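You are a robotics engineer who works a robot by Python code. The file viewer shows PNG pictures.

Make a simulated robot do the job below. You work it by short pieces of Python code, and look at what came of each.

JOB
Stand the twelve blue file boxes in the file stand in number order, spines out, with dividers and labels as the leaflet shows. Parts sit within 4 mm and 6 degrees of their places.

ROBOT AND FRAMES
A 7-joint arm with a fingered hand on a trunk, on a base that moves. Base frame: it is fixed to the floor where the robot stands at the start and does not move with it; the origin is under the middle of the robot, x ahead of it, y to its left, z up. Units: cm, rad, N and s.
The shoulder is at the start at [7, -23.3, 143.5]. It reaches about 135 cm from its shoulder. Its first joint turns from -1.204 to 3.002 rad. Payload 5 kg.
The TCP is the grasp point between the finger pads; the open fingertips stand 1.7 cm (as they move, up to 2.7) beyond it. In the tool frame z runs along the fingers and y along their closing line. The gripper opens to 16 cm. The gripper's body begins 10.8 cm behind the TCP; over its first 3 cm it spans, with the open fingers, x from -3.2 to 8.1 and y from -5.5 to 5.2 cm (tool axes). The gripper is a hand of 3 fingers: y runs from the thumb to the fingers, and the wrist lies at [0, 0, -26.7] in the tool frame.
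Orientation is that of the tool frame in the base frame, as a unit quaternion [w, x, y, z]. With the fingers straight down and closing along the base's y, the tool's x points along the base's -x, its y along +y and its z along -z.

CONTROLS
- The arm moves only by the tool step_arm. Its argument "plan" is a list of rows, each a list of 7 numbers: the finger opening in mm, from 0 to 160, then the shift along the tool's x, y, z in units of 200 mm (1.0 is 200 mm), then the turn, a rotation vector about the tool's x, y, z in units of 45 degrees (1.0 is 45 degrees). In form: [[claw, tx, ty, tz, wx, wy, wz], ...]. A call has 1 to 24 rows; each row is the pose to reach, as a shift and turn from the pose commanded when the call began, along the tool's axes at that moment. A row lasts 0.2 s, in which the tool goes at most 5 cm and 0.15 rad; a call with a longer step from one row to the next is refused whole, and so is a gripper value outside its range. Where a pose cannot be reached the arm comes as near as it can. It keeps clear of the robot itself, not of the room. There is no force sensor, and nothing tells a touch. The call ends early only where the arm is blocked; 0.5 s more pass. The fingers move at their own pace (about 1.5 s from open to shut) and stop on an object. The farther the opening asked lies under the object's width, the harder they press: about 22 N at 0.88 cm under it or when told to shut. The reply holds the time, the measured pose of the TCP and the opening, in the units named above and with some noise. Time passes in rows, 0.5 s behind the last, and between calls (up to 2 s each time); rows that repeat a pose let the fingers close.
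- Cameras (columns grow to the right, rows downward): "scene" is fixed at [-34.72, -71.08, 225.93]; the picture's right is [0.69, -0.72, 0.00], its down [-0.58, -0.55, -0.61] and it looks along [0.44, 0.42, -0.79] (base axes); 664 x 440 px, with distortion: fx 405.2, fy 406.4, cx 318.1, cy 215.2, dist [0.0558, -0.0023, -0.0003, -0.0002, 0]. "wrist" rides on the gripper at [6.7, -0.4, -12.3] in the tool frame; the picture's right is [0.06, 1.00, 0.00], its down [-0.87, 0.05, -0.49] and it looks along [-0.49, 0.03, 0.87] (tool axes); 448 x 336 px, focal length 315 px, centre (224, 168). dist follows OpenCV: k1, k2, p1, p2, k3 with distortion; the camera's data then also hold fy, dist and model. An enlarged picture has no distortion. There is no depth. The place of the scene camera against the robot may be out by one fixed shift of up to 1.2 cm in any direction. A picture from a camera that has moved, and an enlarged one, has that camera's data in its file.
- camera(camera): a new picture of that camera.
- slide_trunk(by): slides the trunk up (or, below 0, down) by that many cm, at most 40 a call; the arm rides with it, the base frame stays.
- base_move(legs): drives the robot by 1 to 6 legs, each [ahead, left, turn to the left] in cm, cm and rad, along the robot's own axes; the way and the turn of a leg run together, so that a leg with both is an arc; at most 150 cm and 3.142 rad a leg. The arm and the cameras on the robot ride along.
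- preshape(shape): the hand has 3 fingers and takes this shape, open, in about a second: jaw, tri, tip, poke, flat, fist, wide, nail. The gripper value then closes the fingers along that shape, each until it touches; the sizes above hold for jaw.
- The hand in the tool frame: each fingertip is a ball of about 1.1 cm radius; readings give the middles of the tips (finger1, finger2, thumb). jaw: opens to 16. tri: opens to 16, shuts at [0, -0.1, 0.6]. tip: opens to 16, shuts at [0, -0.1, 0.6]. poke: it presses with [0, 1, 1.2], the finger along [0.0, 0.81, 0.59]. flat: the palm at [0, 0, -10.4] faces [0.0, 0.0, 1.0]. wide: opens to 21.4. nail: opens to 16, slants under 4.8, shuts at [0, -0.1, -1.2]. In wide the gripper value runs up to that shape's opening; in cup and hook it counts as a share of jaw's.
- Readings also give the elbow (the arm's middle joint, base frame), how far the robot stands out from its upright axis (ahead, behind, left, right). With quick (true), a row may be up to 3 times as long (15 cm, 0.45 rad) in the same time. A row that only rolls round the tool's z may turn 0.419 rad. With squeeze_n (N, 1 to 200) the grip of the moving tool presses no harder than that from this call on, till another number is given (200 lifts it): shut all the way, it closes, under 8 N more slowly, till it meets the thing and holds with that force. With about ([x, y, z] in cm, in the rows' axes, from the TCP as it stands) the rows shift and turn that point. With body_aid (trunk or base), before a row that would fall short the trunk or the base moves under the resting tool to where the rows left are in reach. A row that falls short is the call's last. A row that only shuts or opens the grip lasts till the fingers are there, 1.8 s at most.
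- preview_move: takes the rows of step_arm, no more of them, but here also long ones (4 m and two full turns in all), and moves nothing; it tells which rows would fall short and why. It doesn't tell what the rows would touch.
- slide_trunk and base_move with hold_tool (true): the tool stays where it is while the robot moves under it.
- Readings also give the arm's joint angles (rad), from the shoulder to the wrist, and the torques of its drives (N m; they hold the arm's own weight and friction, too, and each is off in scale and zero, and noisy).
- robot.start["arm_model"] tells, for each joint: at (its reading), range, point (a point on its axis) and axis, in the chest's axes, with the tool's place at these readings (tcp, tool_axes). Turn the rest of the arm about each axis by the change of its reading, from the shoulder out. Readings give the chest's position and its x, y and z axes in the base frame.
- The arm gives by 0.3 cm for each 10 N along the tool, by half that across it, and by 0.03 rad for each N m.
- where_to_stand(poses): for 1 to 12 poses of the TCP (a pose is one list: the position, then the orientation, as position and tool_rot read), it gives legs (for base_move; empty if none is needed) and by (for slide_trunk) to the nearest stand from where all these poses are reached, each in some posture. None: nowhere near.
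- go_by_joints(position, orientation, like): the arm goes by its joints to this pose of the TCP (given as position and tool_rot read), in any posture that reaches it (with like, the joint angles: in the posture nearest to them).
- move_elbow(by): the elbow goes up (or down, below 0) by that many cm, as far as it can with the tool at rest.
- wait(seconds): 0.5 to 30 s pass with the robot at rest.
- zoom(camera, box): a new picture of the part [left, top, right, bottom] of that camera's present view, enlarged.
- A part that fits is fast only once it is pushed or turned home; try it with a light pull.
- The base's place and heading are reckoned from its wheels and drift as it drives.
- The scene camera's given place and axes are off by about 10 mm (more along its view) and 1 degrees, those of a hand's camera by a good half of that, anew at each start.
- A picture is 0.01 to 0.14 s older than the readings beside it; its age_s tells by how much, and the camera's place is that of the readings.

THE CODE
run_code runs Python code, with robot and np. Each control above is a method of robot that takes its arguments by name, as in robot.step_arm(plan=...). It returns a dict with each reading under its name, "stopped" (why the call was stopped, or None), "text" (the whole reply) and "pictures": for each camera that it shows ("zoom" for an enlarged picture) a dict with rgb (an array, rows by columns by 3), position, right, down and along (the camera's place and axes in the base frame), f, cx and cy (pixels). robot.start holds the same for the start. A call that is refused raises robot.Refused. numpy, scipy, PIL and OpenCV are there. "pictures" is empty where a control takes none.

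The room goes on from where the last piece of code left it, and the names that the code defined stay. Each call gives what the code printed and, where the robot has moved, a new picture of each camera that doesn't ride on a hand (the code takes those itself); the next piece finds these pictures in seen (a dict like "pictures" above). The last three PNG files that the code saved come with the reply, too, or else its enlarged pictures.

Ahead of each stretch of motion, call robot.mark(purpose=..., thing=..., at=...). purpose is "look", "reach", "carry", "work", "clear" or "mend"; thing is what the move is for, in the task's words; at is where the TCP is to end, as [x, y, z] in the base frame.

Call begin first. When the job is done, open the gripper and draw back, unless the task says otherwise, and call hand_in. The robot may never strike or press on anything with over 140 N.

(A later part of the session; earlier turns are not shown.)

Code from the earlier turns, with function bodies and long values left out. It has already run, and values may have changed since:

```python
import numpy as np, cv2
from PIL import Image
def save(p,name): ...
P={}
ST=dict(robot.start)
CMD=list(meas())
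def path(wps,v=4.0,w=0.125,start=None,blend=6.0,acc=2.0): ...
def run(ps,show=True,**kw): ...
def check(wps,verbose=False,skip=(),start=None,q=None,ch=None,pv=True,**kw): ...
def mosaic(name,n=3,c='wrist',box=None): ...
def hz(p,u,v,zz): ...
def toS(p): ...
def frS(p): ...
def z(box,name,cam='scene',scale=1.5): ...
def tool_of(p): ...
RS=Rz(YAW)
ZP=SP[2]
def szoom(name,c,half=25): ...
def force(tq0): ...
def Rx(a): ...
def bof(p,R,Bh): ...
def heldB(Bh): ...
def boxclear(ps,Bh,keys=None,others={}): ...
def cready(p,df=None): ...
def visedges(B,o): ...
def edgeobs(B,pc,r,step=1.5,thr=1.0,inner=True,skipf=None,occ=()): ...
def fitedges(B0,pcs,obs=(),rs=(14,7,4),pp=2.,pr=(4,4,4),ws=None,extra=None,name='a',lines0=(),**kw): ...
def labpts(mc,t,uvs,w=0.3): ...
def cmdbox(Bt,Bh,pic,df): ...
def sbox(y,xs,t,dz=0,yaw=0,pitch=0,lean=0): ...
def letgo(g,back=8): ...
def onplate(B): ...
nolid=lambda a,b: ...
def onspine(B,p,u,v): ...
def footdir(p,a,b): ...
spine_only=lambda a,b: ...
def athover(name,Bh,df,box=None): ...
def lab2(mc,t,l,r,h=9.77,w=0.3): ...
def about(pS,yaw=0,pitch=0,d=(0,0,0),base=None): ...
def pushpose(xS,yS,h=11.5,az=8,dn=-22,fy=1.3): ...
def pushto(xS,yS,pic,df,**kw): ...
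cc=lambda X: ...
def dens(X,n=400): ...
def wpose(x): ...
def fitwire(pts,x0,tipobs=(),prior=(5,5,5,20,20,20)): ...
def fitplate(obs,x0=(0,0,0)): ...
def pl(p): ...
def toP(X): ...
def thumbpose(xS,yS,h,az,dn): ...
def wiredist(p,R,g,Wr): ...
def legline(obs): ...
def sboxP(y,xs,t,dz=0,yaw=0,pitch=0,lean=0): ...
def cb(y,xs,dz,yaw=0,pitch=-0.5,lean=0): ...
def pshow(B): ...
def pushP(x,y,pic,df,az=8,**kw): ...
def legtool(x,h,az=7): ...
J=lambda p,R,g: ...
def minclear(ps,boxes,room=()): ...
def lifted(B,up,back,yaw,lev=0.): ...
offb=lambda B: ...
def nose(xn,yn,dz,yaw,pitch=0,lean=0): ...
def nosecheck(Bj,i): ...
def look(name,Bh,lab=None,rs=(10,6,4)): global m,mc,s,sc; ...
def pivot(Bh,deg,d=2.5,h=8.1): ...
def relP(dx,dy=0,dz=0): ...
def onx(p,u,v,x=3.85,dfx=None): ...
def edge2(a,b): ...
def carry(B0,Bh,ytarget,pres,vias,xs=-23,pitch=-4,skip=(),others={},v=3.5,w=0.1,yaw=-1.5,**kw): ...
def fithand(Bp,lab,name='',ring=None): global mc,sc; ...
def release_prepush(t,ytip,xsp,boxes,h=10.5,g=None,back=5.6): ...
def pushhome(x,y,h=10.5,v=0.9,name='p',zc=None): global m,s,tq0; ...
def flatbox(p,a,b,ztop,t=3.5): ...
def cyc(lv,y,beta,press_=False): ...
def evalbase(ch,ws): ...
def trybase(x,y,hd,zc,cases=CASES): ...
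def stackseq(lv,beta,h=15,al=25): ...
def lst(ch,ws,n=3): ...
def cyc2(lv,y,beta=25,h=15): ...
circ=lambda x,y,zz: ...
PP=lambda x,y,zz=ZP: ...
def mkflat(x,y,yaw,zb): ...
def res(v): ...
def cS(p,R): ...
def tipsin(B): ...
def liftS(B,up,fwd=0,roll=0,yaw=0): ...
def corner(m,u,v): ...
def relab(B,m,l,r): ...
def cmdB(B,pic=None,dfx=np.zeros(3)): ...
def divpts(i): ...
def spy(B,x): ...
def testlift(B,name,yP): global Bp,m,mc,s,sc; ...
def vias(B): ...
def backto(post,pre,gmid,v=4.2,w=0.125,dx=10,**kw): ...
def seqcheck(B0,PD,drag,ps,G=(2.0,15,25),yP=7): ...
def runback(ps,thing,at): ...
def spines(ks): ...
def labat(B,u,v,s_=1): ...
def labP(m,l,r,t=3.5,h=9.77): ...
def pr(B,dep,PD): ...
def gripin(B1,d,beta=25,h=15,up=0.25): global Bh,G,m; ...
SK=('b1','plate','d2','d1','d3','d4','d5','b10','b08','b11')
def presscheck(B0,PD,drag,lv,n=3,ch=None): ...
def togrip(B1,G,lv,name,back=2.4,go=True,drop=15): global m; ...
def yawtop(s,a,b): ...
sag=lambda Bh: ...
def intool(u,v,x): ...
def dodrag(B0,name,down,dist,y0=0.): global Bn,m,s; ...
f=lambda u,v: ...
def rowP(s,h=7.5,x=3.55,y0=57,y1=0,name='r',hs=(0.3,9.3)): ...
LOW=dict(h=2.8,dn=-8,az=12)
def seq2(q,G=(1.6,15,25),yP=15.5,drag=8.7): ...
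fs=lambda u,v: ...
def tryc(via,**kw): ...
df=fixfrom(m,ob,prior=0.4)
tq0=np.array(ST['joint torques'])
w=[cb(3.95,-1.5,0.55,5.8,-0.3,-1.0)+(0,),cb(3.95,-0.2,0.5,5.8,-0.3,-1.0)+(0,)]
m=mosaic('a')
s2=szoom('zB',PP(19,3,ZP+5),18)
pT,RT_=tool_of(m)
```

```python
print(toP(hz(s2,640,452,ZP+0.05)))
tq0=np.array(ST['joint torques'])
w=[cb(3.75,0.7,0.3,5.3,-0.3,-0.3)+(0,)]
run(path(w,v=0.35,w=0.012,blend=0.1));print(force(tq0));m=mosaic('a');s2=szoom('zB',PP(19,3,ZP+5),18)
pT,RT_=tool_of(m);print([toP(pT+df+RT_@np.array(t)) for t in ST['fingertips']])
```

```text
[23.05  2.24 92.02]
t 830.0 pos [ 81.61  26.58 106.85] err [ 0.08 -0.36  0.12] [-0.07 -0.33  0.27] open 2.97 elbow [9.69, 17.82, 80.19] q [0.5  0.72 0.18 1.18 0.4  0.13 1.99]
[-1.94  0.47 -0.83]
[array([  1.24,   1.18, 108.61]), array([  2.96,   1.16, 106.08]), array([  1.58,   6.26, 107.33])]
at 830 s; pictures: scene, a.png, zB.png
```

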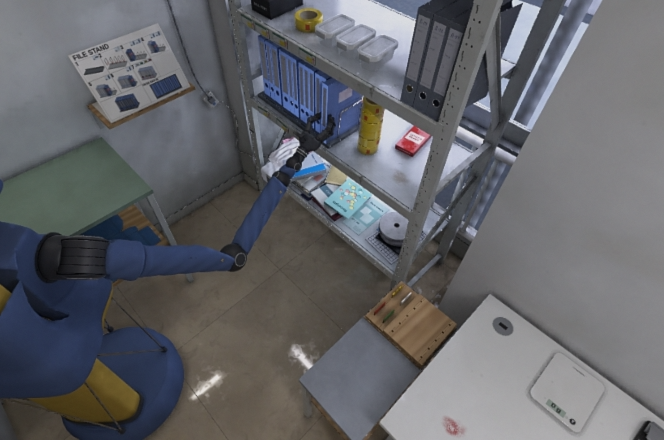

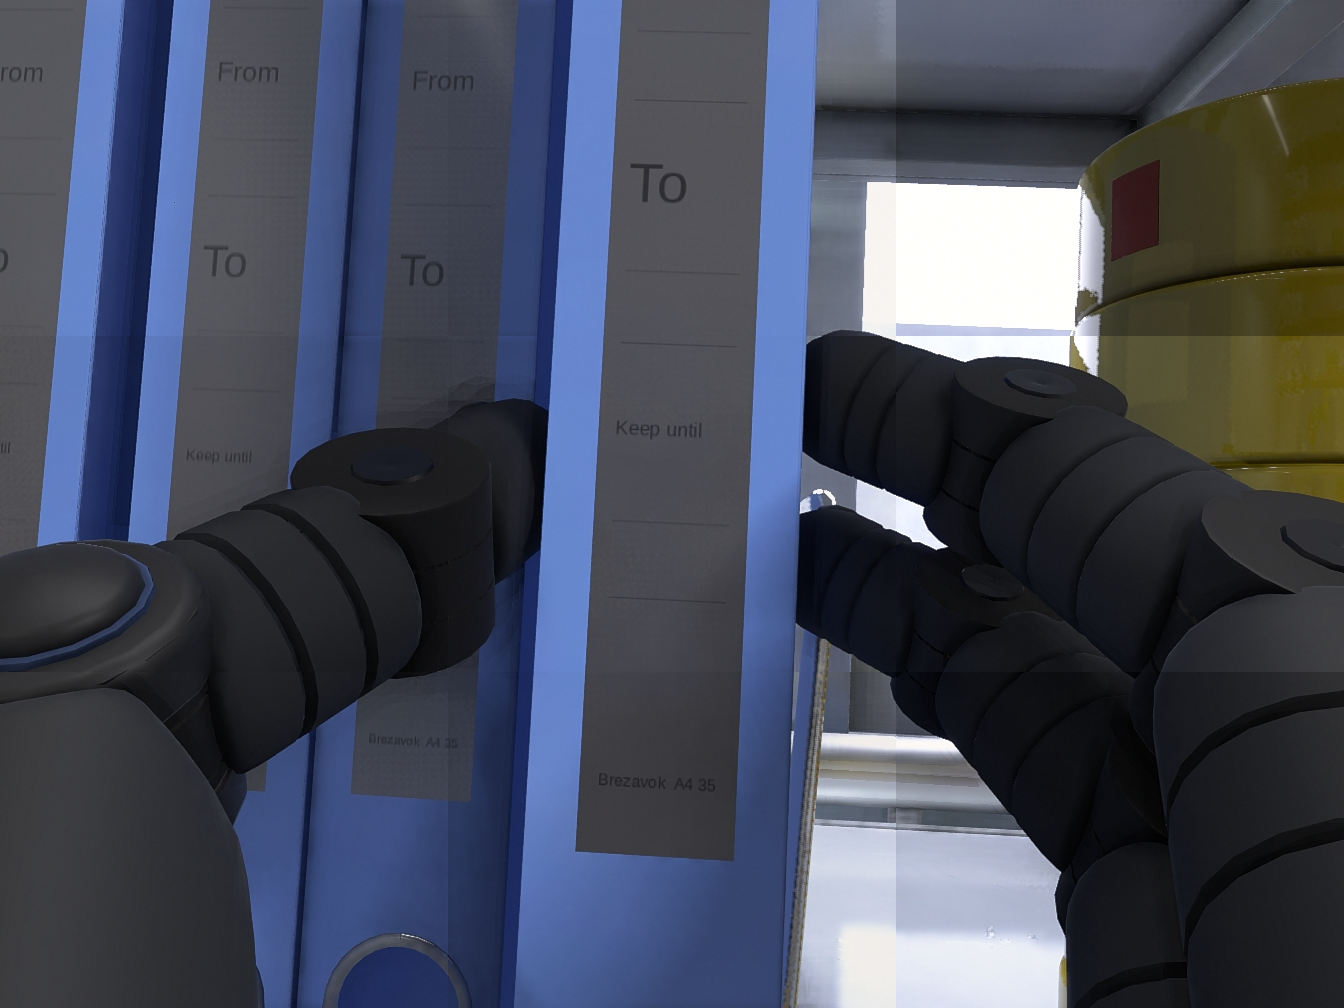

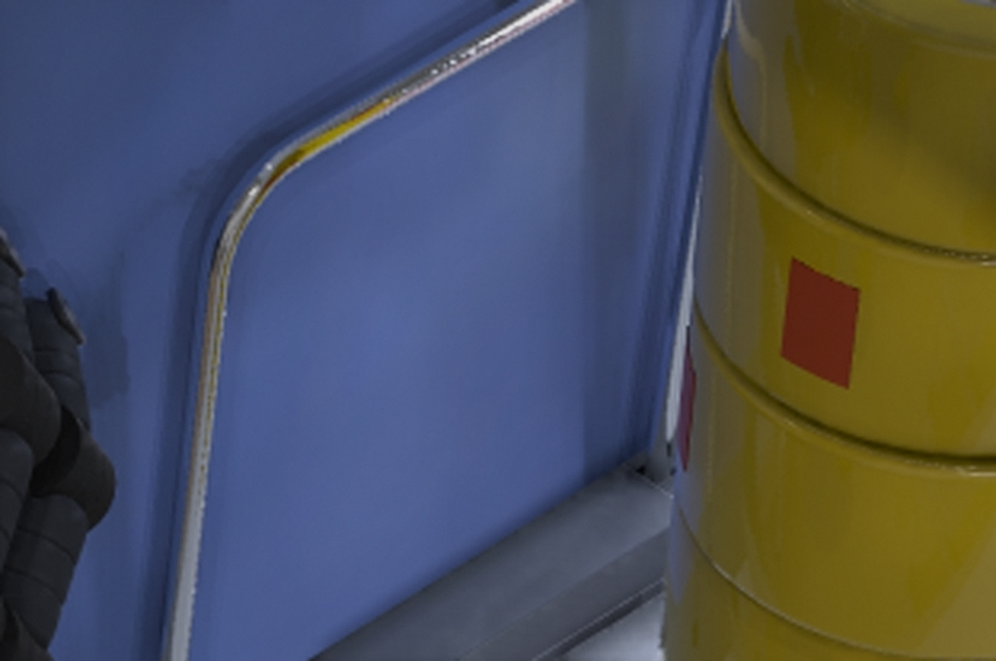

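```python
BX={9:sboxP(15.85,3.6,3.5),10:sboxP(11.4,3.5,3.5),11:sboxP(7.8,3.6,3.5),12:sboxP(3.75,0.4,3.5)}
g=42
w2=pushP(-0.8,3.85,m,df,**LOW)
ps,qe,ok=check([relP(-4.6,0.0,0.0)+(g,),w2+(4,)],start=relP(-0.1,0,-0.3),v=2.0,w=0.08,blend=0.5,skip=SK)
c=minclear([(p+df,R,g_) for p,R,g_ in ps[2:]],BX,('mid','plate','tape'))
robot.mark(purpose='clear',thing='file box A-12',at=list(map(float,w2[0])))
if c>0.25:
    p,R=relP(-0.1,0,-0.3);run([(p,R,0.),(p,R,float(g))],show=False)
    ps=path([relP(-4.5,0.0,0.3)+(g,),w2+(4,)],v=2.0,w=0.08,blend=0.5)
    run(ps);m=mosaic('a');s=szoom('zA',frS([5,10,ZP+6]),36)
    pT,RT_=tool_of(m);print([toP(pT+df+RT_@np.array(t)) for t in ST['fingertips']])
    Image.fromarray(rowP(s,y0=40,y1=-2)).resize((1260,405),Image.BICUBIC).save('r.png')
```

```text
rows 10 min self 17.9 margin 0.88 err 0.000 clr 8 mid 14 qend [ 0.27  0.76  0.27  1.43  0.13 -0.33  2.13]
{9: (8.2, 0, 17), 10: (5.3, 0, 16), 11: (4.6, 6, 8), 12: (0.5, 0, 8), 'mid': (2.7, 7, 10), 'plate': (2.1, 7, 8), 'tape': (11.8, 0, 9)}
t 833.8 pos [77.37 28.54 95.98] err [-0.   -0.23  0.14] [ 0.12  0.01 -0.14] open 0.73 elbow [4.05, 9.87, 77.69] q [ 0.26  0.76  0.28  1.45  0.14 -0.35  2.12]
[array([-2.2 ,  3.63, 97.86]), array([-1.91,  3.77, 94.83]), array([-2.76,  5.85, 96.34])]
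at 834 s; pictures: scene, a.png, zA.png, r.png
```

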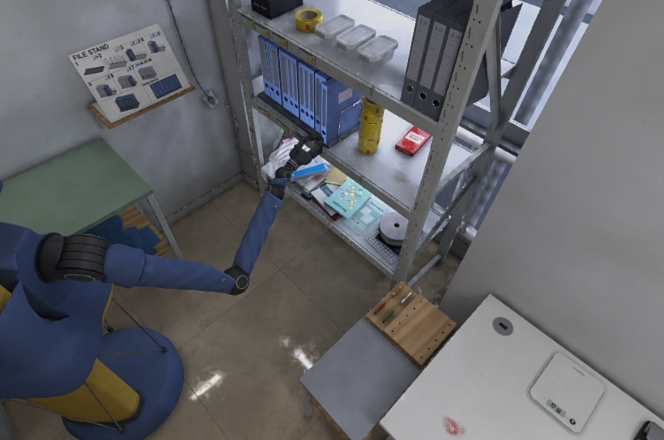

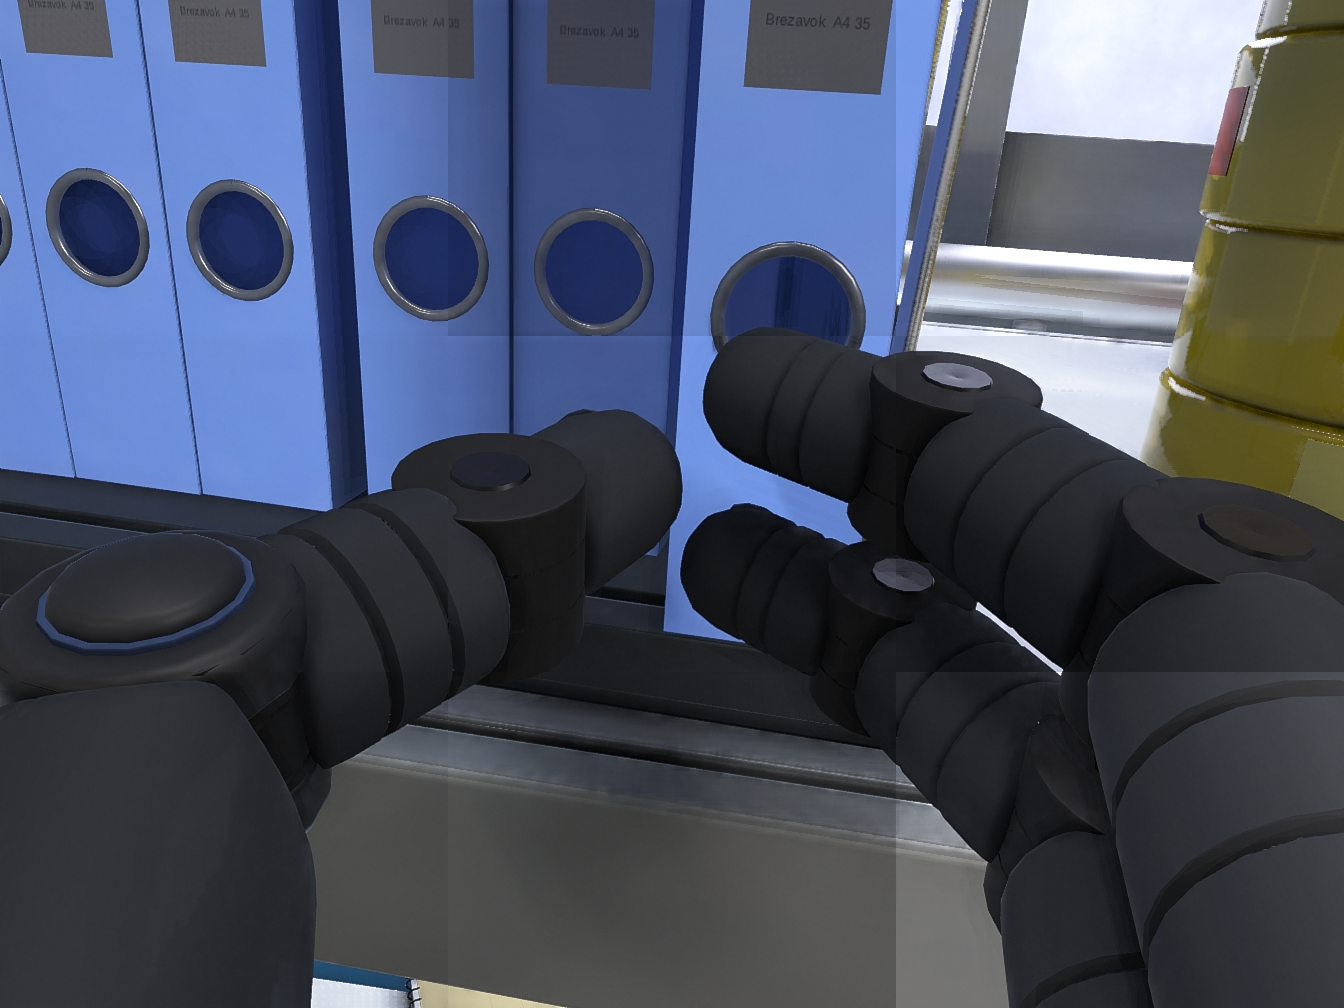

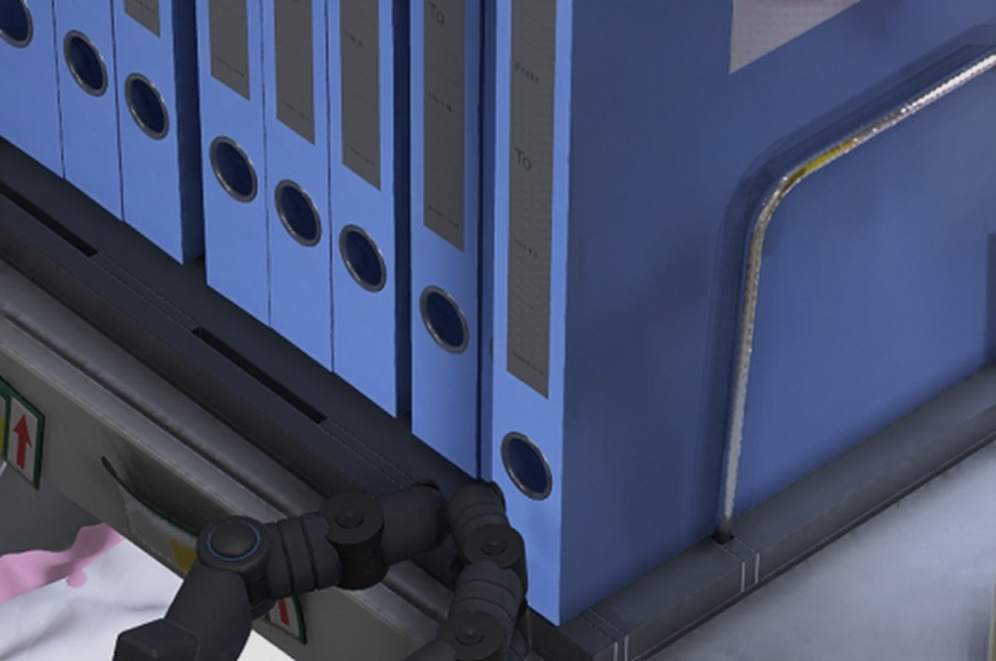

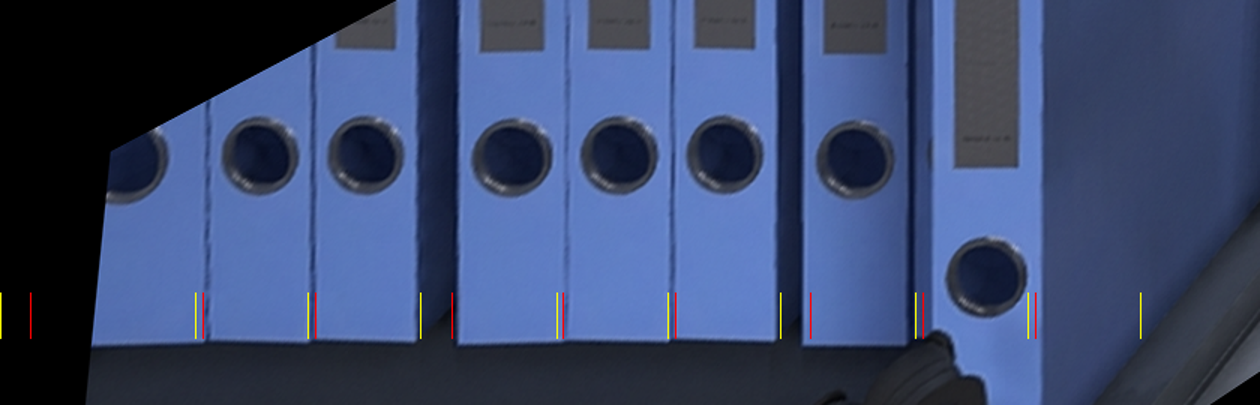

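```python
print(labP(m,(744,86),(881,94)),labP(m,(547,83),(651,89)),labP(m,(374,73),(473,78)),labP(m,(175,61),(266,66)))
tq0=np.array(ST['joint torques'])
p,R=relP(4.5,-0.1,-0.05);robot.mark(purpose='work',thing='file box A-12',at=list(map(float,p)))
run(path([(p,R,4.)],v=0.7,acc=3),show=False);print(force(tq0),ST['fingertips'])
m=mosaic('a');s=szoom('zA',frS([5,10,ZP+6]),36)
pT,RT_=tool_of(m);print([toP(pT+df+RT_@np.array(t)) for t in ST['fingertips']])
Image.fromarray(rowP(s,y0=40,y1=-2)).resize((1260,405),Image.BICUBIC).save('r.png')
```

```text
(array([0.48, 3.73, 0.3 ]), array([-0. , -0.3,  0. ,  0.5,  2. ])) (array([4.03, 8.11, 0.26]), array([-0. , -0.5,  0. ,  0.7,  1.7])) (array([ 3.65, 11.6 ,  0.24]), array([-0.1, -0.2,  0. ,  0.3,  1.6])) (array([ 4.28, 16.5 ,  0.22]), array([-0. , -0.3,  0. ,  0.5,  1.5]))
[13.17  2.17 -0.14] [[1.54, 1.26, 0.65], [-1.53, 0.96, 0.52], [0.0, -1.34, 0.48]]
[array([ 2.17,  3.81, 97.79]), array([ 2.38,  4.17, 94.73]), array([ 1.68,  6.37, 96.25])]
at 836 s; pictures: scene, a.png, zA.png, r.png
```

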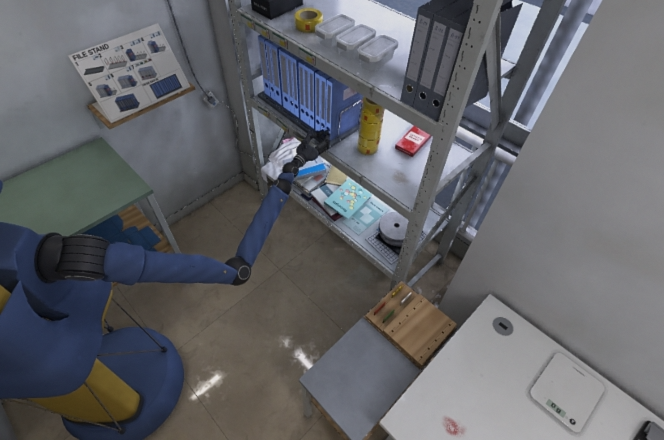

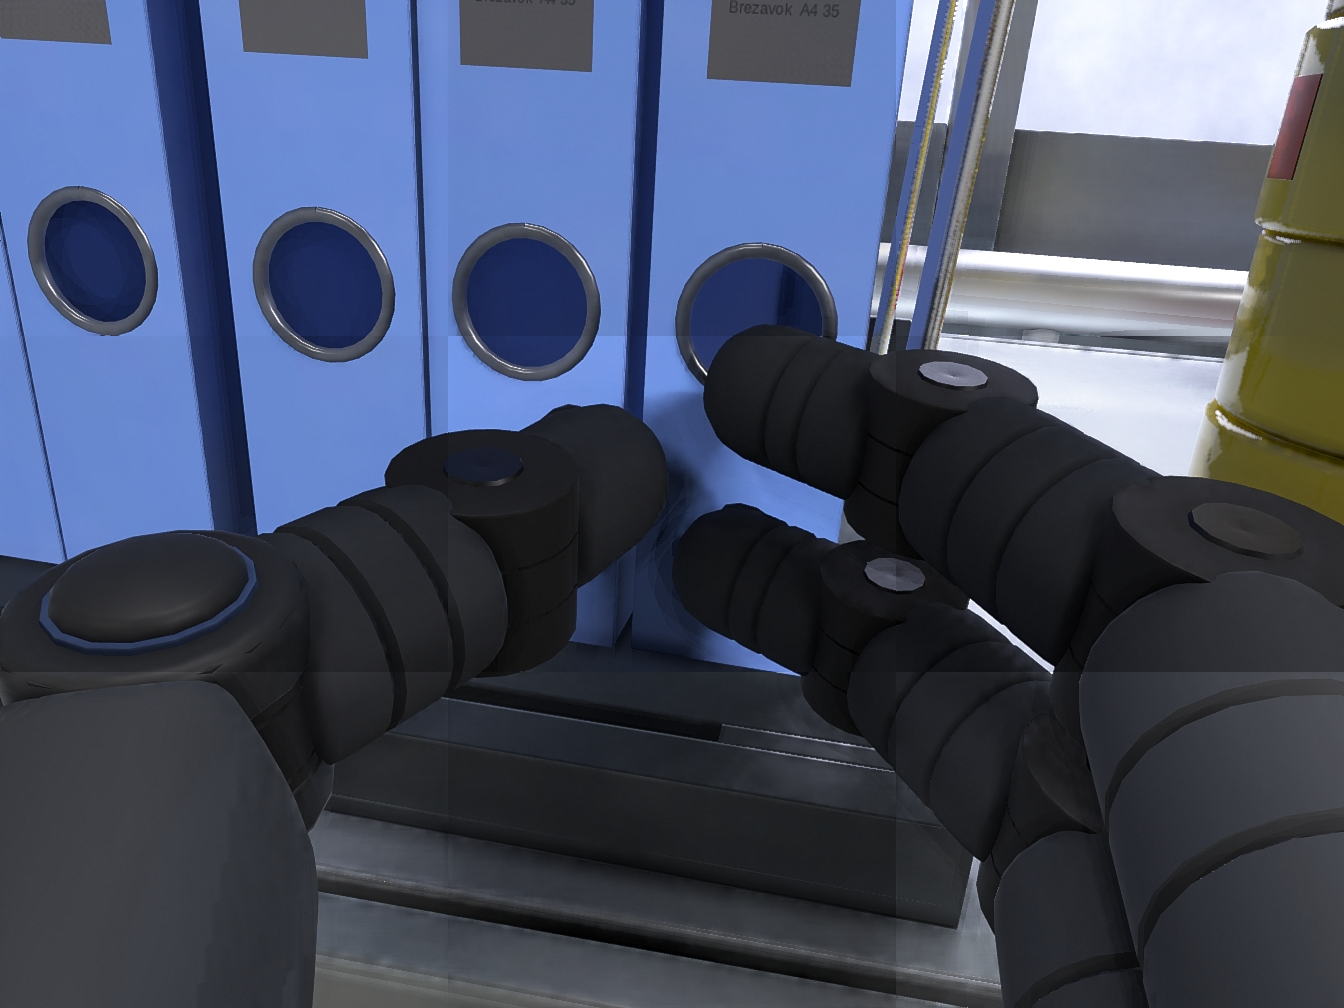

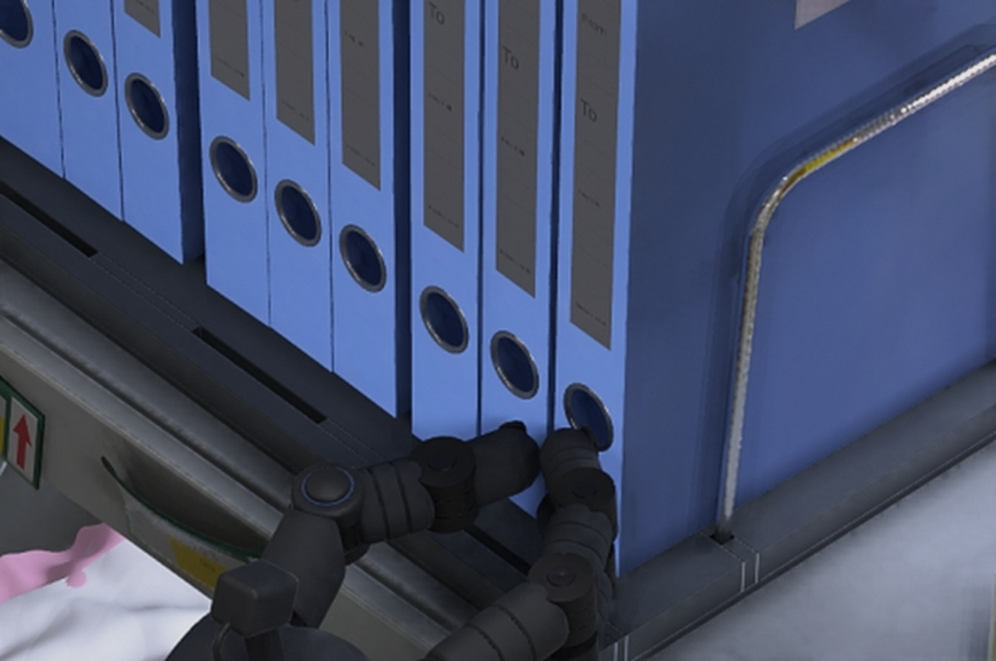

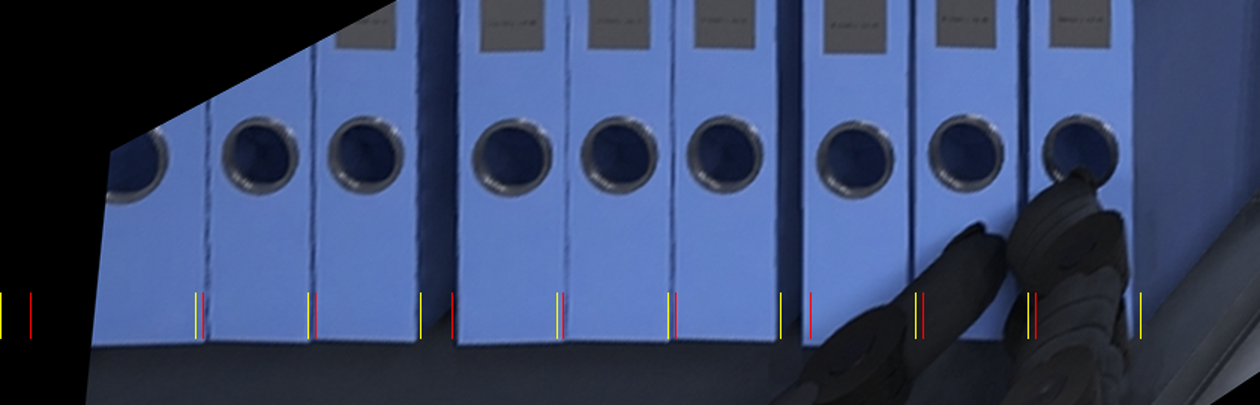

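```python
print({k:(v['rgb'].shape,v.get('cam')) for k,v in P.items() if isinstance(v,dict) and 'rgb' in v and not k.startswith('s_')})
import os;print(sorted(f for f in os.listdir('.') if f.endswith('.png')))
zl=z([140,66,190,104],'zL',scale=2)
```

```text
{'w0': ((672, 896, 3), 'wrist'), 'S0': ((880, 1328, 3), None), 'a': ((1008, 1344, 3), 'wrist'), 'b': ((672, 896, 3), 'wrist'), 'c': ((661, 996, 3), 'scene'), 'w1': ((672, 896, 3), 'wrist'), 'w1_low': ((504, 672, 3), 'wrist'), 'w1_plate': ((504, 672, 3), 'wrist'), 'w2': ((672, 896, 3), 'wrist'), 'S1': ((880, 1328, 3), None), 'w3': ((672, 896, 3), 'wrist'), 'w4': ((672, 896, 3), 'wrist'), 'm4': ((1008, 1344, 3), 'wrist'), 'm5': ((1008, 1344, 3), 'wrist'), 'm6': ((1008, 1344, 3), 'wrist'), 'm7': ((1008, 1344, 3), 'wrist'), 'm8': ((1008, 1344, 3), 'wrist'), 'm9': ((1008, 1344, 3), 'wrist'), 'ftip': ((672, 896, 3), 'wrist'), 'm10': ((1008, 1344, 3), 'wrist'), 's10': ((661, 996, 3), 'scene'), 'f1': ((661, 996, 3), 'scene'), 'm11': ((1008, 1344, 3), 'wrist'), 'm12': ((1008, 1344, 3), 'wrist'), 'm13': ((1008, 1344, 3), 'wrist'), 'm14': ((1008, 1344, 3), 'wrist'), 'm15': ((1008, 1344, 3), 'wrist'), 'm16': ((1008, 1344, 3), 'wrist'), 'm17': ((1008, 1344, 3), 'wrist'), 't0': ((1008, 1344, 3), 'wrist'), 't1': ((1008, 1344, 3), 'wrist'), 't2': ((1008, 1344, 3), 'wrist'), 'm18': ((1008, 1344, 3), 'wrist'), 's18': ((661, 996, 3), 'scene'), 'zA': ((661, 996, 3), 'scene'), 'm19': ((1008, 1344, 3), 'wrist'), 'zB': ((661, 996, 3), 'scene'), 'zC': ((661, 996, 3), 'scene'), 'zD0': ((661, 996, 3), 'scene'), 'zD': ((661, 996, 3), 'scene'), 'm20': ((1008, 1344, 3), 'wrist'), 'zE': ((661, 996, 3), 'scene'), 'zF': ((661, 996, 3), 'scene'), 'zG': ((661, 996, 3), 'scene'), 'zH0': ((661, 996, 3), 'scene'), 'zH': ((661, 996, 3), 'scene'), 'zI': ((661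, 996, 3), 'scene'), 'zJ': ((661, 996, 3), 'scene'), 'zK': ((661, 996, 3), 'scene'), 'm21': ((1008, 1344, 3), 'wrist'), 'm22': ((1008, 1344, 3), 'wrist'), 'm23': ((1008, 1344, 3), 'wrist'), 'm24': ((1008, 1344, 3), 'wrist'), 'm25': ((1008, 1344, 3), 'wrist'), 'm26': ((1008, 1344, 3), 'wrist'), 'm27': ((1008, 1344, 3), 'wrist'), 'm28': ((1008, 1344, 3), 'wrist'), 'm29': ((1008, 1344, 3), 'wrist'), 'm30': ((1008, 1344, 3), 'wrist'), 'm31': ((1008, 1344, 3), 'wrist'), 'wb': ((739, 985, 3), 'wrist'), 'zf': ((661, 996, 3), 'scene'), 'm32': ((1008, 1344, 3), 'wrist'), 'm33': ((1008, 1344, 3), 'wrist'), 'm34': ((1008, 1344, 3), 'wrist'), 'm35': ((1008, 1344, 3), 'wrist'), 'm36': ((1008, 1344, 3), 'wrist'), 'm37': ((1008, 1344, 3), 'wrist'), 'm38': ((1008, 1344, 3), 'wrist'), 'm39': ((1008, 1344, 3), 'wrist'), 'n1': ((1008, 1344, 3), 'wrist'), 'n2': ((1008, 1344, 3), 'wrist'), 'n3': ((1008, 1344, 3), 'wrist'), 'n4': ((1008, 1344, 3), 'wrist'), 'm40': ((1008, 1344, 3), 'wrist'), 'm41': ((1008, 1344, 3), 'wrist'), 'm42': ((1008, 1344, 3), 'wrist'), 'm43': ((1008, 1344, 3), 'wrist'), 'm44': ((1008, 1344, 3), 'wrist'), 'm45': ((1008, 1344, 3), 'wrist'), 'lowA': ((661, 996, 3), 'scene'), 'lowB': ((661, 996, 3), 'scene'), 'leaf': ((882, 1328, 3), 'scene'), 'stoolA': ((705, 1062, 3), 'scene'), 'shelfA': ((882, 1328, 3), 'scene'), 'leftA': ((705, 1062, 3), 'scene'), 'sc0': ((880, 1328, 3), 'scene'), 'm46': ((1008, 1344, 3), 'wrist'), 'm47': ((1008, 1344, 3), 'wrist'), 'm48': ((1008, 1344, 3), 'wrist'), 'm49': ((1008, 1344, 3), 'wrist'), 'm50': ((1008, 1344, 3), 'wrist'), 'm51': ((1008, 1344, 3), 'wrist'), 'm52': ((1008, 1344, 3), 'wrist'), 'm53': ((1008, 1344, 3), 'wrist'), 'm54': ((1008, 1344, 3), 'wrist'), 'm55': ((1008, 1344, 3), 'wrist'), 'm56': ((1008, 1344, 3), 'wrist'), 'm57': ((1008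, 1344, 3), 'wrist'), 'm58': ((1008, 1344, 3), 'wrist'), 'm59': ((1008, 1344, 3), 'wrist'), 'm60': ((1008, 1344, 3), 'wrist'), 'm61': ((1008, 1344, 3), 'wrist'), 'm62': ((1008, 1344, 3), 'wrist'), 'm63': ((1008, 1344, 3), 'wrist'), 'p2': ((1008, 1344, 3), 'wrist'), 'p2b': ((1008, 1344, 3), 'wrist'), 'p2c': ((1008, 1344, 3), 'wrist'), 'n5': ((1008, 1344, 3), 'wrist'), 'n6': ((1008, 1344, 3), 'wrist'), 'n7': ((1008, 1344, 3), 'wrist'), 'n8': ((1008, 1344, 3), 'wrist'), 'n9': ((1008, 1344, 3), 'wrist'), 'n10': ((1008, 1344, 3), 'wrist'), 'n11': ((1008, 1344, 3), 'wrist'), 'n12': ((1008, 1344, 3), 'wrist'), 'n13': ((1008, 1344, 3), 'wrist'), 'r1': ((1008, 1344, 3), 'wrist'), 'r2': ((1008, 1344, 3), 'wrist'), 'r3': ((1008, 1344, 3), 'wrist'), 'r4': ((1008, 1344, 3), 'wrist'), 'r5': ((1008, 1344, 3), 'wrist'), 'r6': ((1008, 1344, 3), 'wrist'), 'h3': ((1008, 1344, 3), 'wrist'), 'h3b': ((1008, 1344, 3), 'wrist'), 'h3c': ((1008, 1344, 3), 'wrist'), 'h3d': ((1008, 1344, 3), 'wrist'), 'h3e': ((1008, 1344, 3), 'wrist'), 'p3': ((1008, 1344, 3), 'wrist'), 'p3b': ((1008, 1344, 3), 'wrist'), 'p3c': ((1008, 1344, 3), 'wrist'), 'p3d': ((1008, 1344, 3), 'wrist'), 'q1': ((1008, 1344, 3), 'wrist'), 'q2': ((1008, 1344, 3), 'wrist'), 'q3': ((1008, 1344, 3), 'wrist'), 'h4': ((1008, 1344, 3), 'wrist'), 'h4b': ((1008, 1344, 3), 'wrist'), 'p4': ((1008, 1344, 3), 'wrist'), 'p4b': ((1008, 1344, 3), 'wrist'), 'cal1': ((1008, 1344, 3), 'wrist'), 'k8': ((1008, 1344, 3), 'wrist'), 'zS': ((661, 996, 3), 'scene'), 'h10': ((1008, 1344, 3), 'wrist'), 'h08': ((1008, 1344, 3), 'wrist'), 'h11': ((1008, 1344, 3), 'wrist'), 'h05': ((1008, 1344, 3), 'wrist'), 'h07': ((1008, 1344, 3), 'wrist'), 'h06': ((1008, 1344, 3), 'wrist')}
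['S0.png', 'S1.png', 'a.png', 'b.png', 'c.png', 'cal1.png', 'd.png', 'f1.png', 'ftip.png', 'h05.png', 'h06.png', 'h07.png', 'h08.png', 'h10.png', 'h11.png', 'h3.png', 'h3b.png', 'h3c.png', 'h3d.png', 'h3e.png', 'h4.png', 'h4b.png', 'k8.png', 'leaf.png', 'leftA.png', 'lowA.png', 'lowB.png', 'm10.png', 'm11.png', 'm12.png', 'm13.png', 'm14.png', 'm15.png', 'm16.png', 'm17.png', 'm18.png', 'm19.png', 'm20.png', 'm21.png', 'm22.png', 'm23.png', 'm24.png', 'm25.png', 'm26.png', 'm27.png', 'm28.png', 'm29.png', 'm30.png', 'm31.png', 'm32.png', 'm33.png', 'm34.png', 'm35.png', 'm36.png', 'm37.png', 'm38.png', 'm39.png', 'm4.png', 'm40.png', 'm41.png', 'm42.png', 'm43.png', 'm44.png', 'm45.png', 'm46.png', 'm47.png', 'm48.png', 'm49.png', 'm5.png', 'm50.png', 'm51.png', 'm52.png', 'm53.png', 'm54.png', 'm55.png', 'm56.png', 'm57.png', 'm58.png', 'm59.png', 'm6.png', 'm60.png', 'm61.png', 'm62.png', 'm63.png', 'm7.png', 'm8.png', 'm9.png', 'n1.png', 'n10.png', 'n11.png', 'n12.png', 'n13.png', 'n2.png', 'n3.png', 'n4.png', 'n5.png', 'n6.png', 'n7.png', 'n8.png', 'n9.png', 'p2.png', 'p2b.png', 'p2c.png', 'p3.png', 'p3b.png', 'p3c.png', 'p3d.png', 'p4.png', 'p4b.png', 'q1.png', 'q2.png', 'q3.png', 'r.png', 'r1.png', 'r2.png', 'r3.png', 'r4.png', 'r5.png', 'r6.png', 's10.png', 's_hand2.png', 's_hand4.png', 's_left.png', 's_low.png', 's_parts.png', 's_plate.png', 's_stack.png', 's_stack2.png', 'sc0.png', 'shelf.png', 'shelfA.png', 'st_scene.png', 'st_wrist.png', 'stool.png', 'stoolA.png', 't0.png', 't1.png', 't2.png', 'w0.png', 'w1.png', 'w1_low.png', 'w1_plate.png', 'w2.png', 'w3.png', 'w4.png', 'wb.png', 'zA.png', 'zB.png', 'zC.png', 'zD.png', 'zD0.png', 'zE.png', 'zF.png', 'zG.png', 'zH.png', 'zH0.png', 'zI.png', 'zJ.png', 'zK.png', 'zS.png', 'zf.png']
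at 836 s; pictures: zL.png
```

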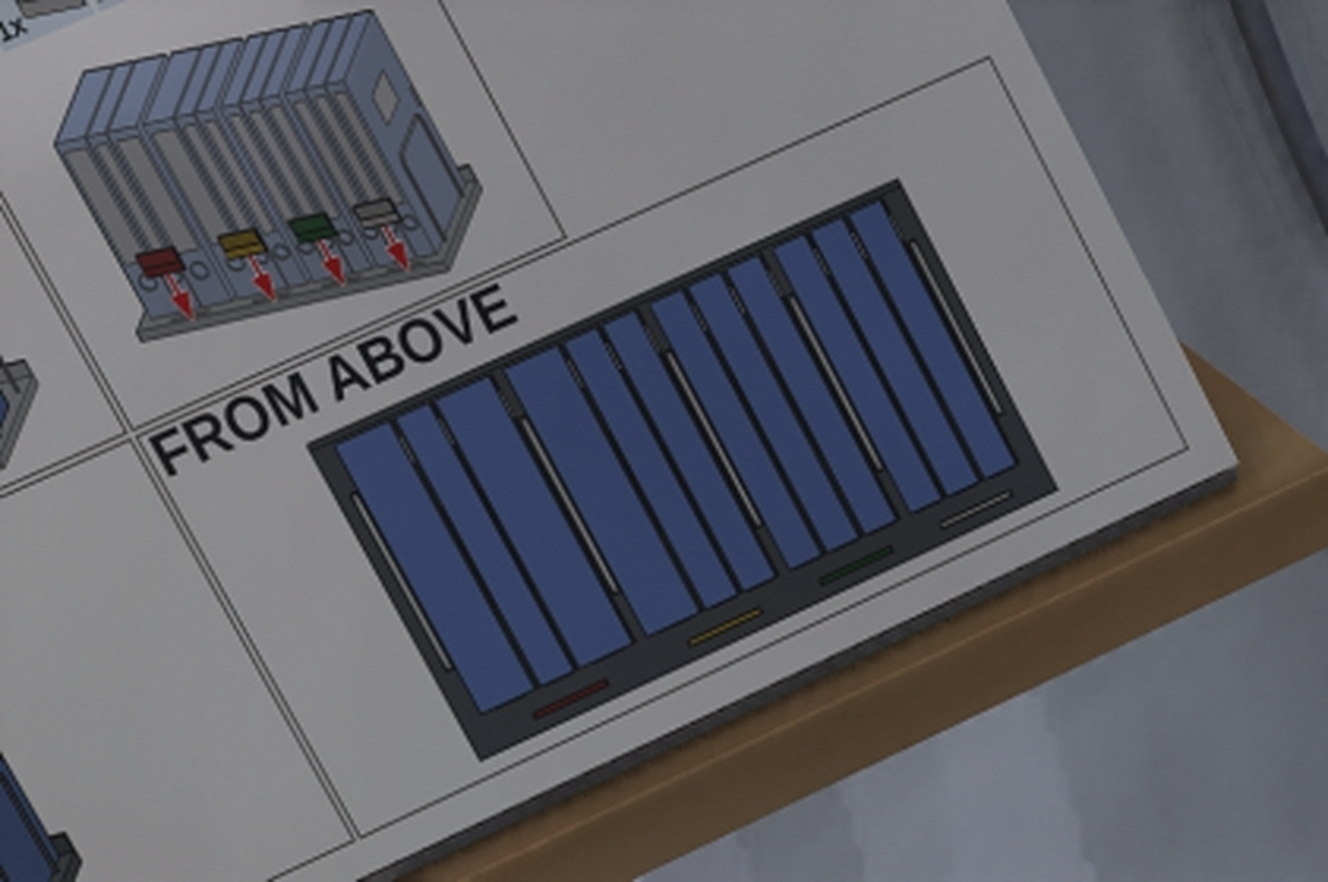

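```python
src=np.float32([[308,444],[900,179],[1058,489],[481,761]]);K_=20
dst=np.float32([[0,0],[57,0],[57,29],[0,29]])*K_+40
acc=0
for k in range(4):
    zz=z([140,66,190,104],'zL',scale=2);acc=acc+zz['rgb'].astype(float)/4
Hm=cv2.getPerspectiveTransform(src,dst);wr=cv2.warpPerspective(acc.astype(np.float32),Hm,(57*K_+80,29*K_+80),flags=cv2.INTER_CUBIC)
Image.fromarray(np.clip(wr*1.7,0,255).astype(np.uint8)).save('zL.png')
bl=wr[...,2]-wr[...,0]
for r0,r1 in((100,140),(250,400),(480,530)):
    pf=bl[r0:r1].mean(0);th=0.55*np.percentile(pf,80)+0.45*np.percentile(pf,3);sg=pf>th
    e=[i+(th-pf[i])/(pf[i+1]-pf[i]) for i in range(len(pf)-1) if sg[i]!=sg[i+1]];e=57-(np.array(e)-40)/K_
    print(len(e),((e[0::2]+e[1::2])/2).round(2),(e[0::2]-e[1::2]).round(2))
pf=wr[200:420,:,0].mean(0)
from scipy.signal import find_peaks
pk,_=find_peaks(pf,height=70,distance=30);print('dividers',[round(57-((np.arange(i-5,i+6)*np.maximum(pf[i-5:i+6]-55,0)).sum()/np.maximum(pf[i-5:i+6]-55,0).sum()-40)/K_,2) for i in pk if 45<i<1175])
pf=bl[:,90:170].mean(1);th=0.5*pf.max();e=[i+(th-pf[i])/(pf[i+1]-pf[i]) for i in range(len(pf)-1) if (pf[i]>th)!=(pf[i+1]>th)];print('x',29-(np.array(e)-40)/K_)
```

```text
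24 [52.58 47.84 43.15 36.63 31.88 28.16 23.63 19.9  16.15 11.6   7.87  4.1 ] [4.97 3.   4.98 4.97 2.98 2.96 2.98 2.98 3.   2.99 2.99 2.99]
24 [52.54 47.8  43.1  36.59 31.84 28.12 23.59 19.86 16.1  11.56  7.83  4.06] [4.97 3.   4.99 4.98 2.99 2.97 2.98 2.98 2.99 3.   3.03 3.02]
24 [52.51 47.77 43.07 36.56 31.8  28.09 23.56 19.83 16.07 11.52  7.79  4.02] [4.97 3.   4.98 4.99 2.98 2.96 2.97 2.96 2.97 2.96 3.01 3.01]
dividers [np.float64(55.62), np.float64(39.67), np.float64(25.69), np.float64(13.67), np.float64(1.61)]
x [28.05  3.54]
at 836 s; pictures: zL.png
```

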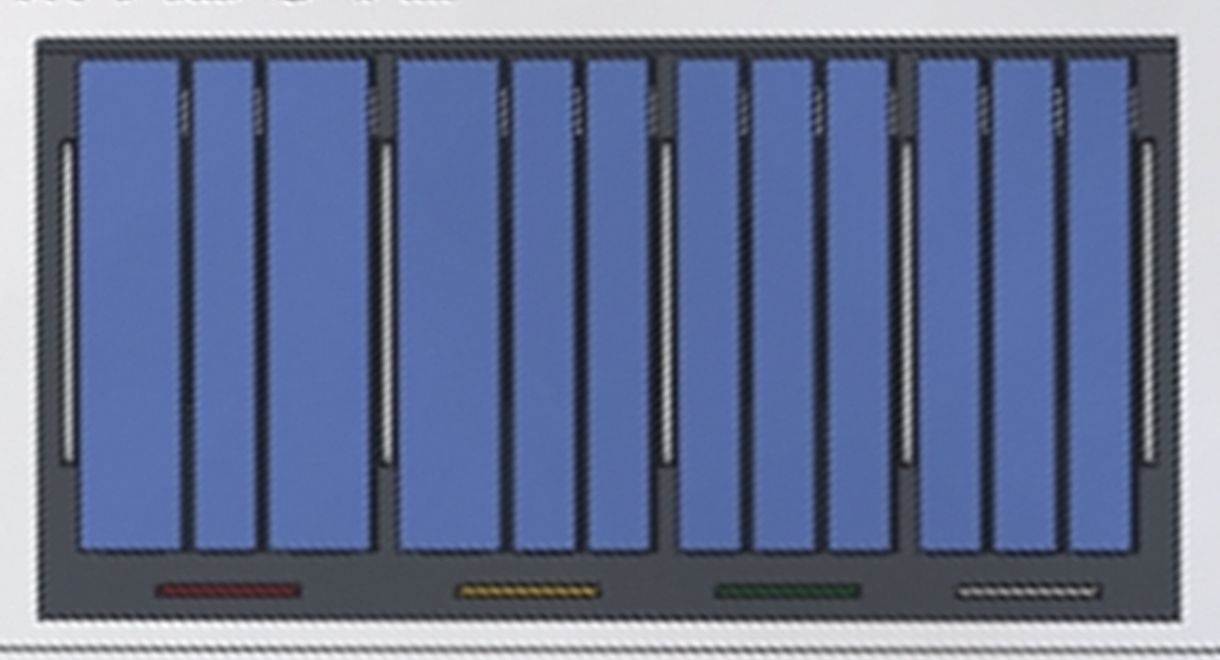

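```python
sL=z([362,278,426,330],'zL',scale=2)
print([(k,toS(v['tcp'][0]).round(0)) for k,v in P.items() if isinstance(v,dict) and v.get('cam')=='wrist' and 'tcp' in v and toS(v['tcp'][0])[1]<-40 and toS(v['tcp'][0])[0]>-45])
print({k:np.array(v['tips']).round(2).tolist() for k,v in P.items() if k in('m10','m11','m12','t0','t1','t2','m20','m30','m33','m36','n1','n3','ftip') and 'tips' in v})
```

```text
[('m4', array([-22., -61.,  71.])), ('m5', array([-23., -61.,  71.])), ('m6', array([-21., -70.,  70.])), ('m7', array([-21., -75.,  70.])), ('m8', array([-21., -75.,  70.])), ('m9', array([-21., -75.,  73.])), ('ftip', array([-21., -75.,  73.])), ('m17', array([-37., -42.,  17.])), ('t0', array([-37., -42.,  17.])), ('m21', array([-26., -71.,  69.])), ('m22', array([-26., -76.,  69.])), ('m23', array([-26., -76.,  73.])), ('m24', array([-26., -76.,  73.])), ('m27', array([-19., -72.,  69.])), ('m28', array([-16., -76.,  69.])), ('m29', array([-16., -76.,  75.])), ('m33', array([-30., -71.,  69.])), ('m34', array([-31., -76.,  69.])), ('m35', array([-31., -76.,  69.])), ('m36', array([-31., -76.,  69.])), ('m39', array([-33., -59.,  88.])), ('m40', array([-33., -59.,  74.])), ('m41', array([-34., -74.,  69.])), ('m42', array([-36., -76.,  69.])), ('m43', array([-36., -76.,  69.]))]
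{'m10': [[75.31, 59.65, 113.34], [75.34, 59.58, 110.23], [75.1, 60.48, 111.7]], 'm11': [[75.38, 52.14, 113.21], [75.31, 52.0, 110.25], [76.49, 68.6, 111.74]], 'm12': [[41.31, -9.03, 23.03], [38.6, -7.84, 22.41], [40.39, -7.6, 22.9]], 'm20': [[89.57, 60.72, 103.85], [89.7, 60.8, 100.91], [89.6, 62.55, 102.4]], 'm30': [[71.81, 68.88, 111.79], [71.23, 68.87, 108.82], [70.13, 70.4, 110.5]], 'm33': [[42.32, -44.23, 70.69], [42.32, -43.99, 67.65], [45.85, -45.27, 69.16]], 'm36': [[41.24, -49.06, 70.51], [41.15, -49.04, 67.47], [43.27, -49.57, 69.0]], 'n1': [[92.89, 55.38, 97.3], [92.48, 55.22, 94.28], [91.66, 57.69, 95.84]], 'n3': [[93.13, 57.01, 96.57], [92.72, 56.85, 93.55], [91.9, 59.32, 95.11]]}
at 836 s; pictures: zL.png
```

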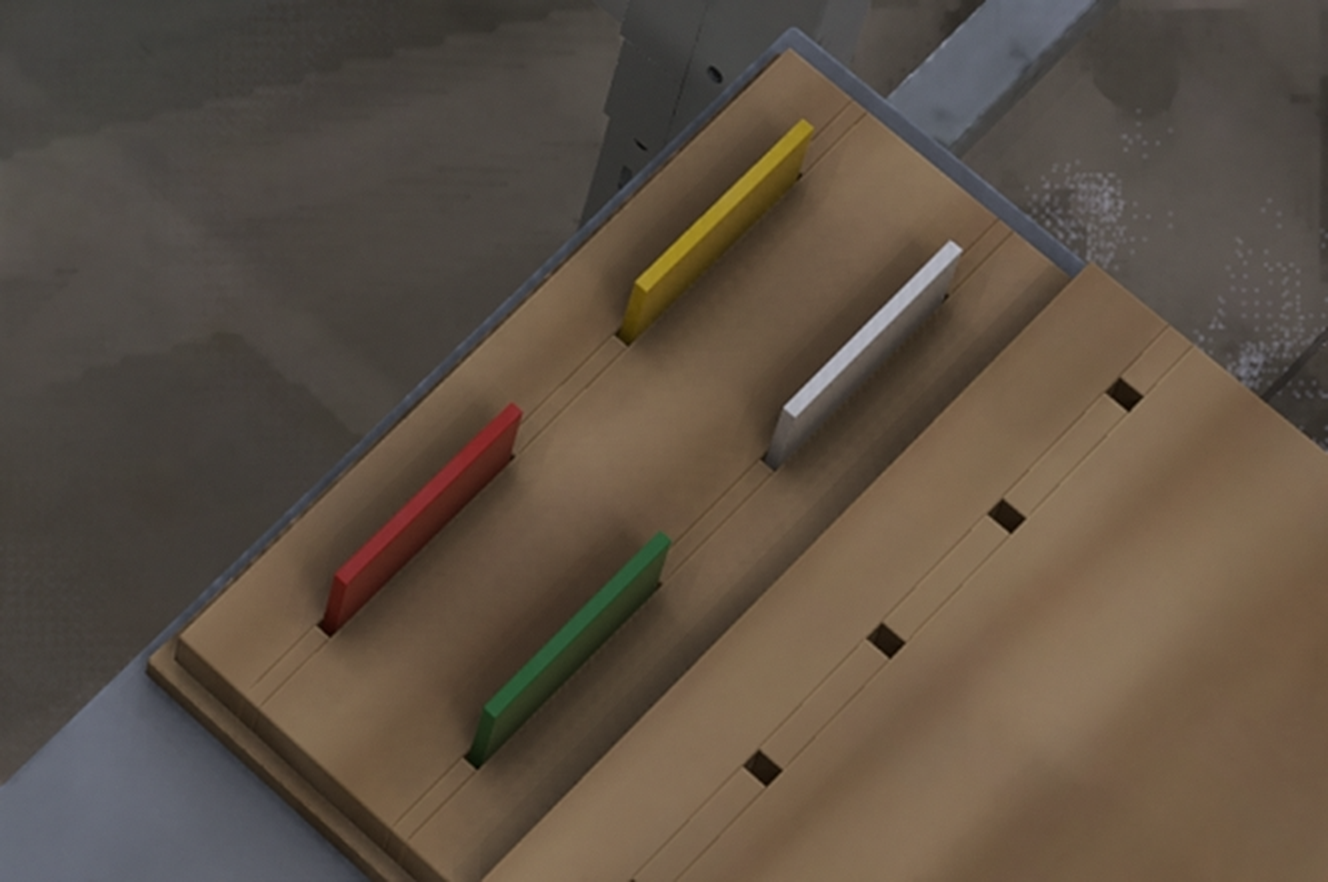

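```python
save(P['m4'],'c.png');save(P['m40'],'d.png')
for k in('m4','m40','m12','t1','t2','ftip','m9'):
    v=P[k];p,R=v['tcp'];print(k,toS(p).round(1),(RS.T@R).round(2).tolist(),((np.array(v['tips'])-p)@R).round(2).tolist() if 'tips' in v else None)
save(P['m12'],'b.png')
```

```text
m4 [-22.3 -60.8  71. ] [[0.12, -0.97, 0.22], [-0.45, -0.25, -0.85], [0.88, 0.0, -0.47]] [[1.44, 5.0, 0.58], [-1.51, 4.99, 0.62], [-0.04, -5.18, 0.39]]
m40 [-33.  -58.6  74.4] [[-0.0, -0.94, -0.34], [0.0, 0.34, -0.94], [1.0, -0.0, 0.0]] [[1.56, 1.66, -1.26], [-1.51, 1.65, -1.23], [0.07, -1.81, -1.3]]
m12 [-36.3 -34.   23.2] [[0.92, -0.34, 0.2], [-0.33, -0.94, -0.07], [0.21, 0.0, -0.98]] [[1.48, 0.48, 0.51], [-1.54, 0.54, 0.48], [0.05, -0.43, 0.33]]
t1 [-30.9 -33.6  22.3] [[0.71, -0.08, 0.7], [-0.05, -1.0, -0.06], [0.71, 0.01, -0.71]] None
t2 [-31.  -33.6  49.2] [[0.71, -0.08, 0.7], [-0.06, -1.0, -0.06], [0.7, 0.01, -0.71]] None
ftip [-20.9 -75.1  73.4] [[-0.0, -1.0, -0.0], [-0.0, 0.0, -1.0], [1.0, -0.0, -0.0]] None
m9 [-20.9 -75.1  73.4] [[-0.0, -1.0, -0.0], [-0.0, 0.0, -1.0], [1.0, -0.0, -0.0]] [[1.43, 1.23, 0.61], [-1.41, 1.1, 0.6], [-0.02, -1.06, 0.43]]
at 836 s; pictures: c.png, d.png, b.png
```

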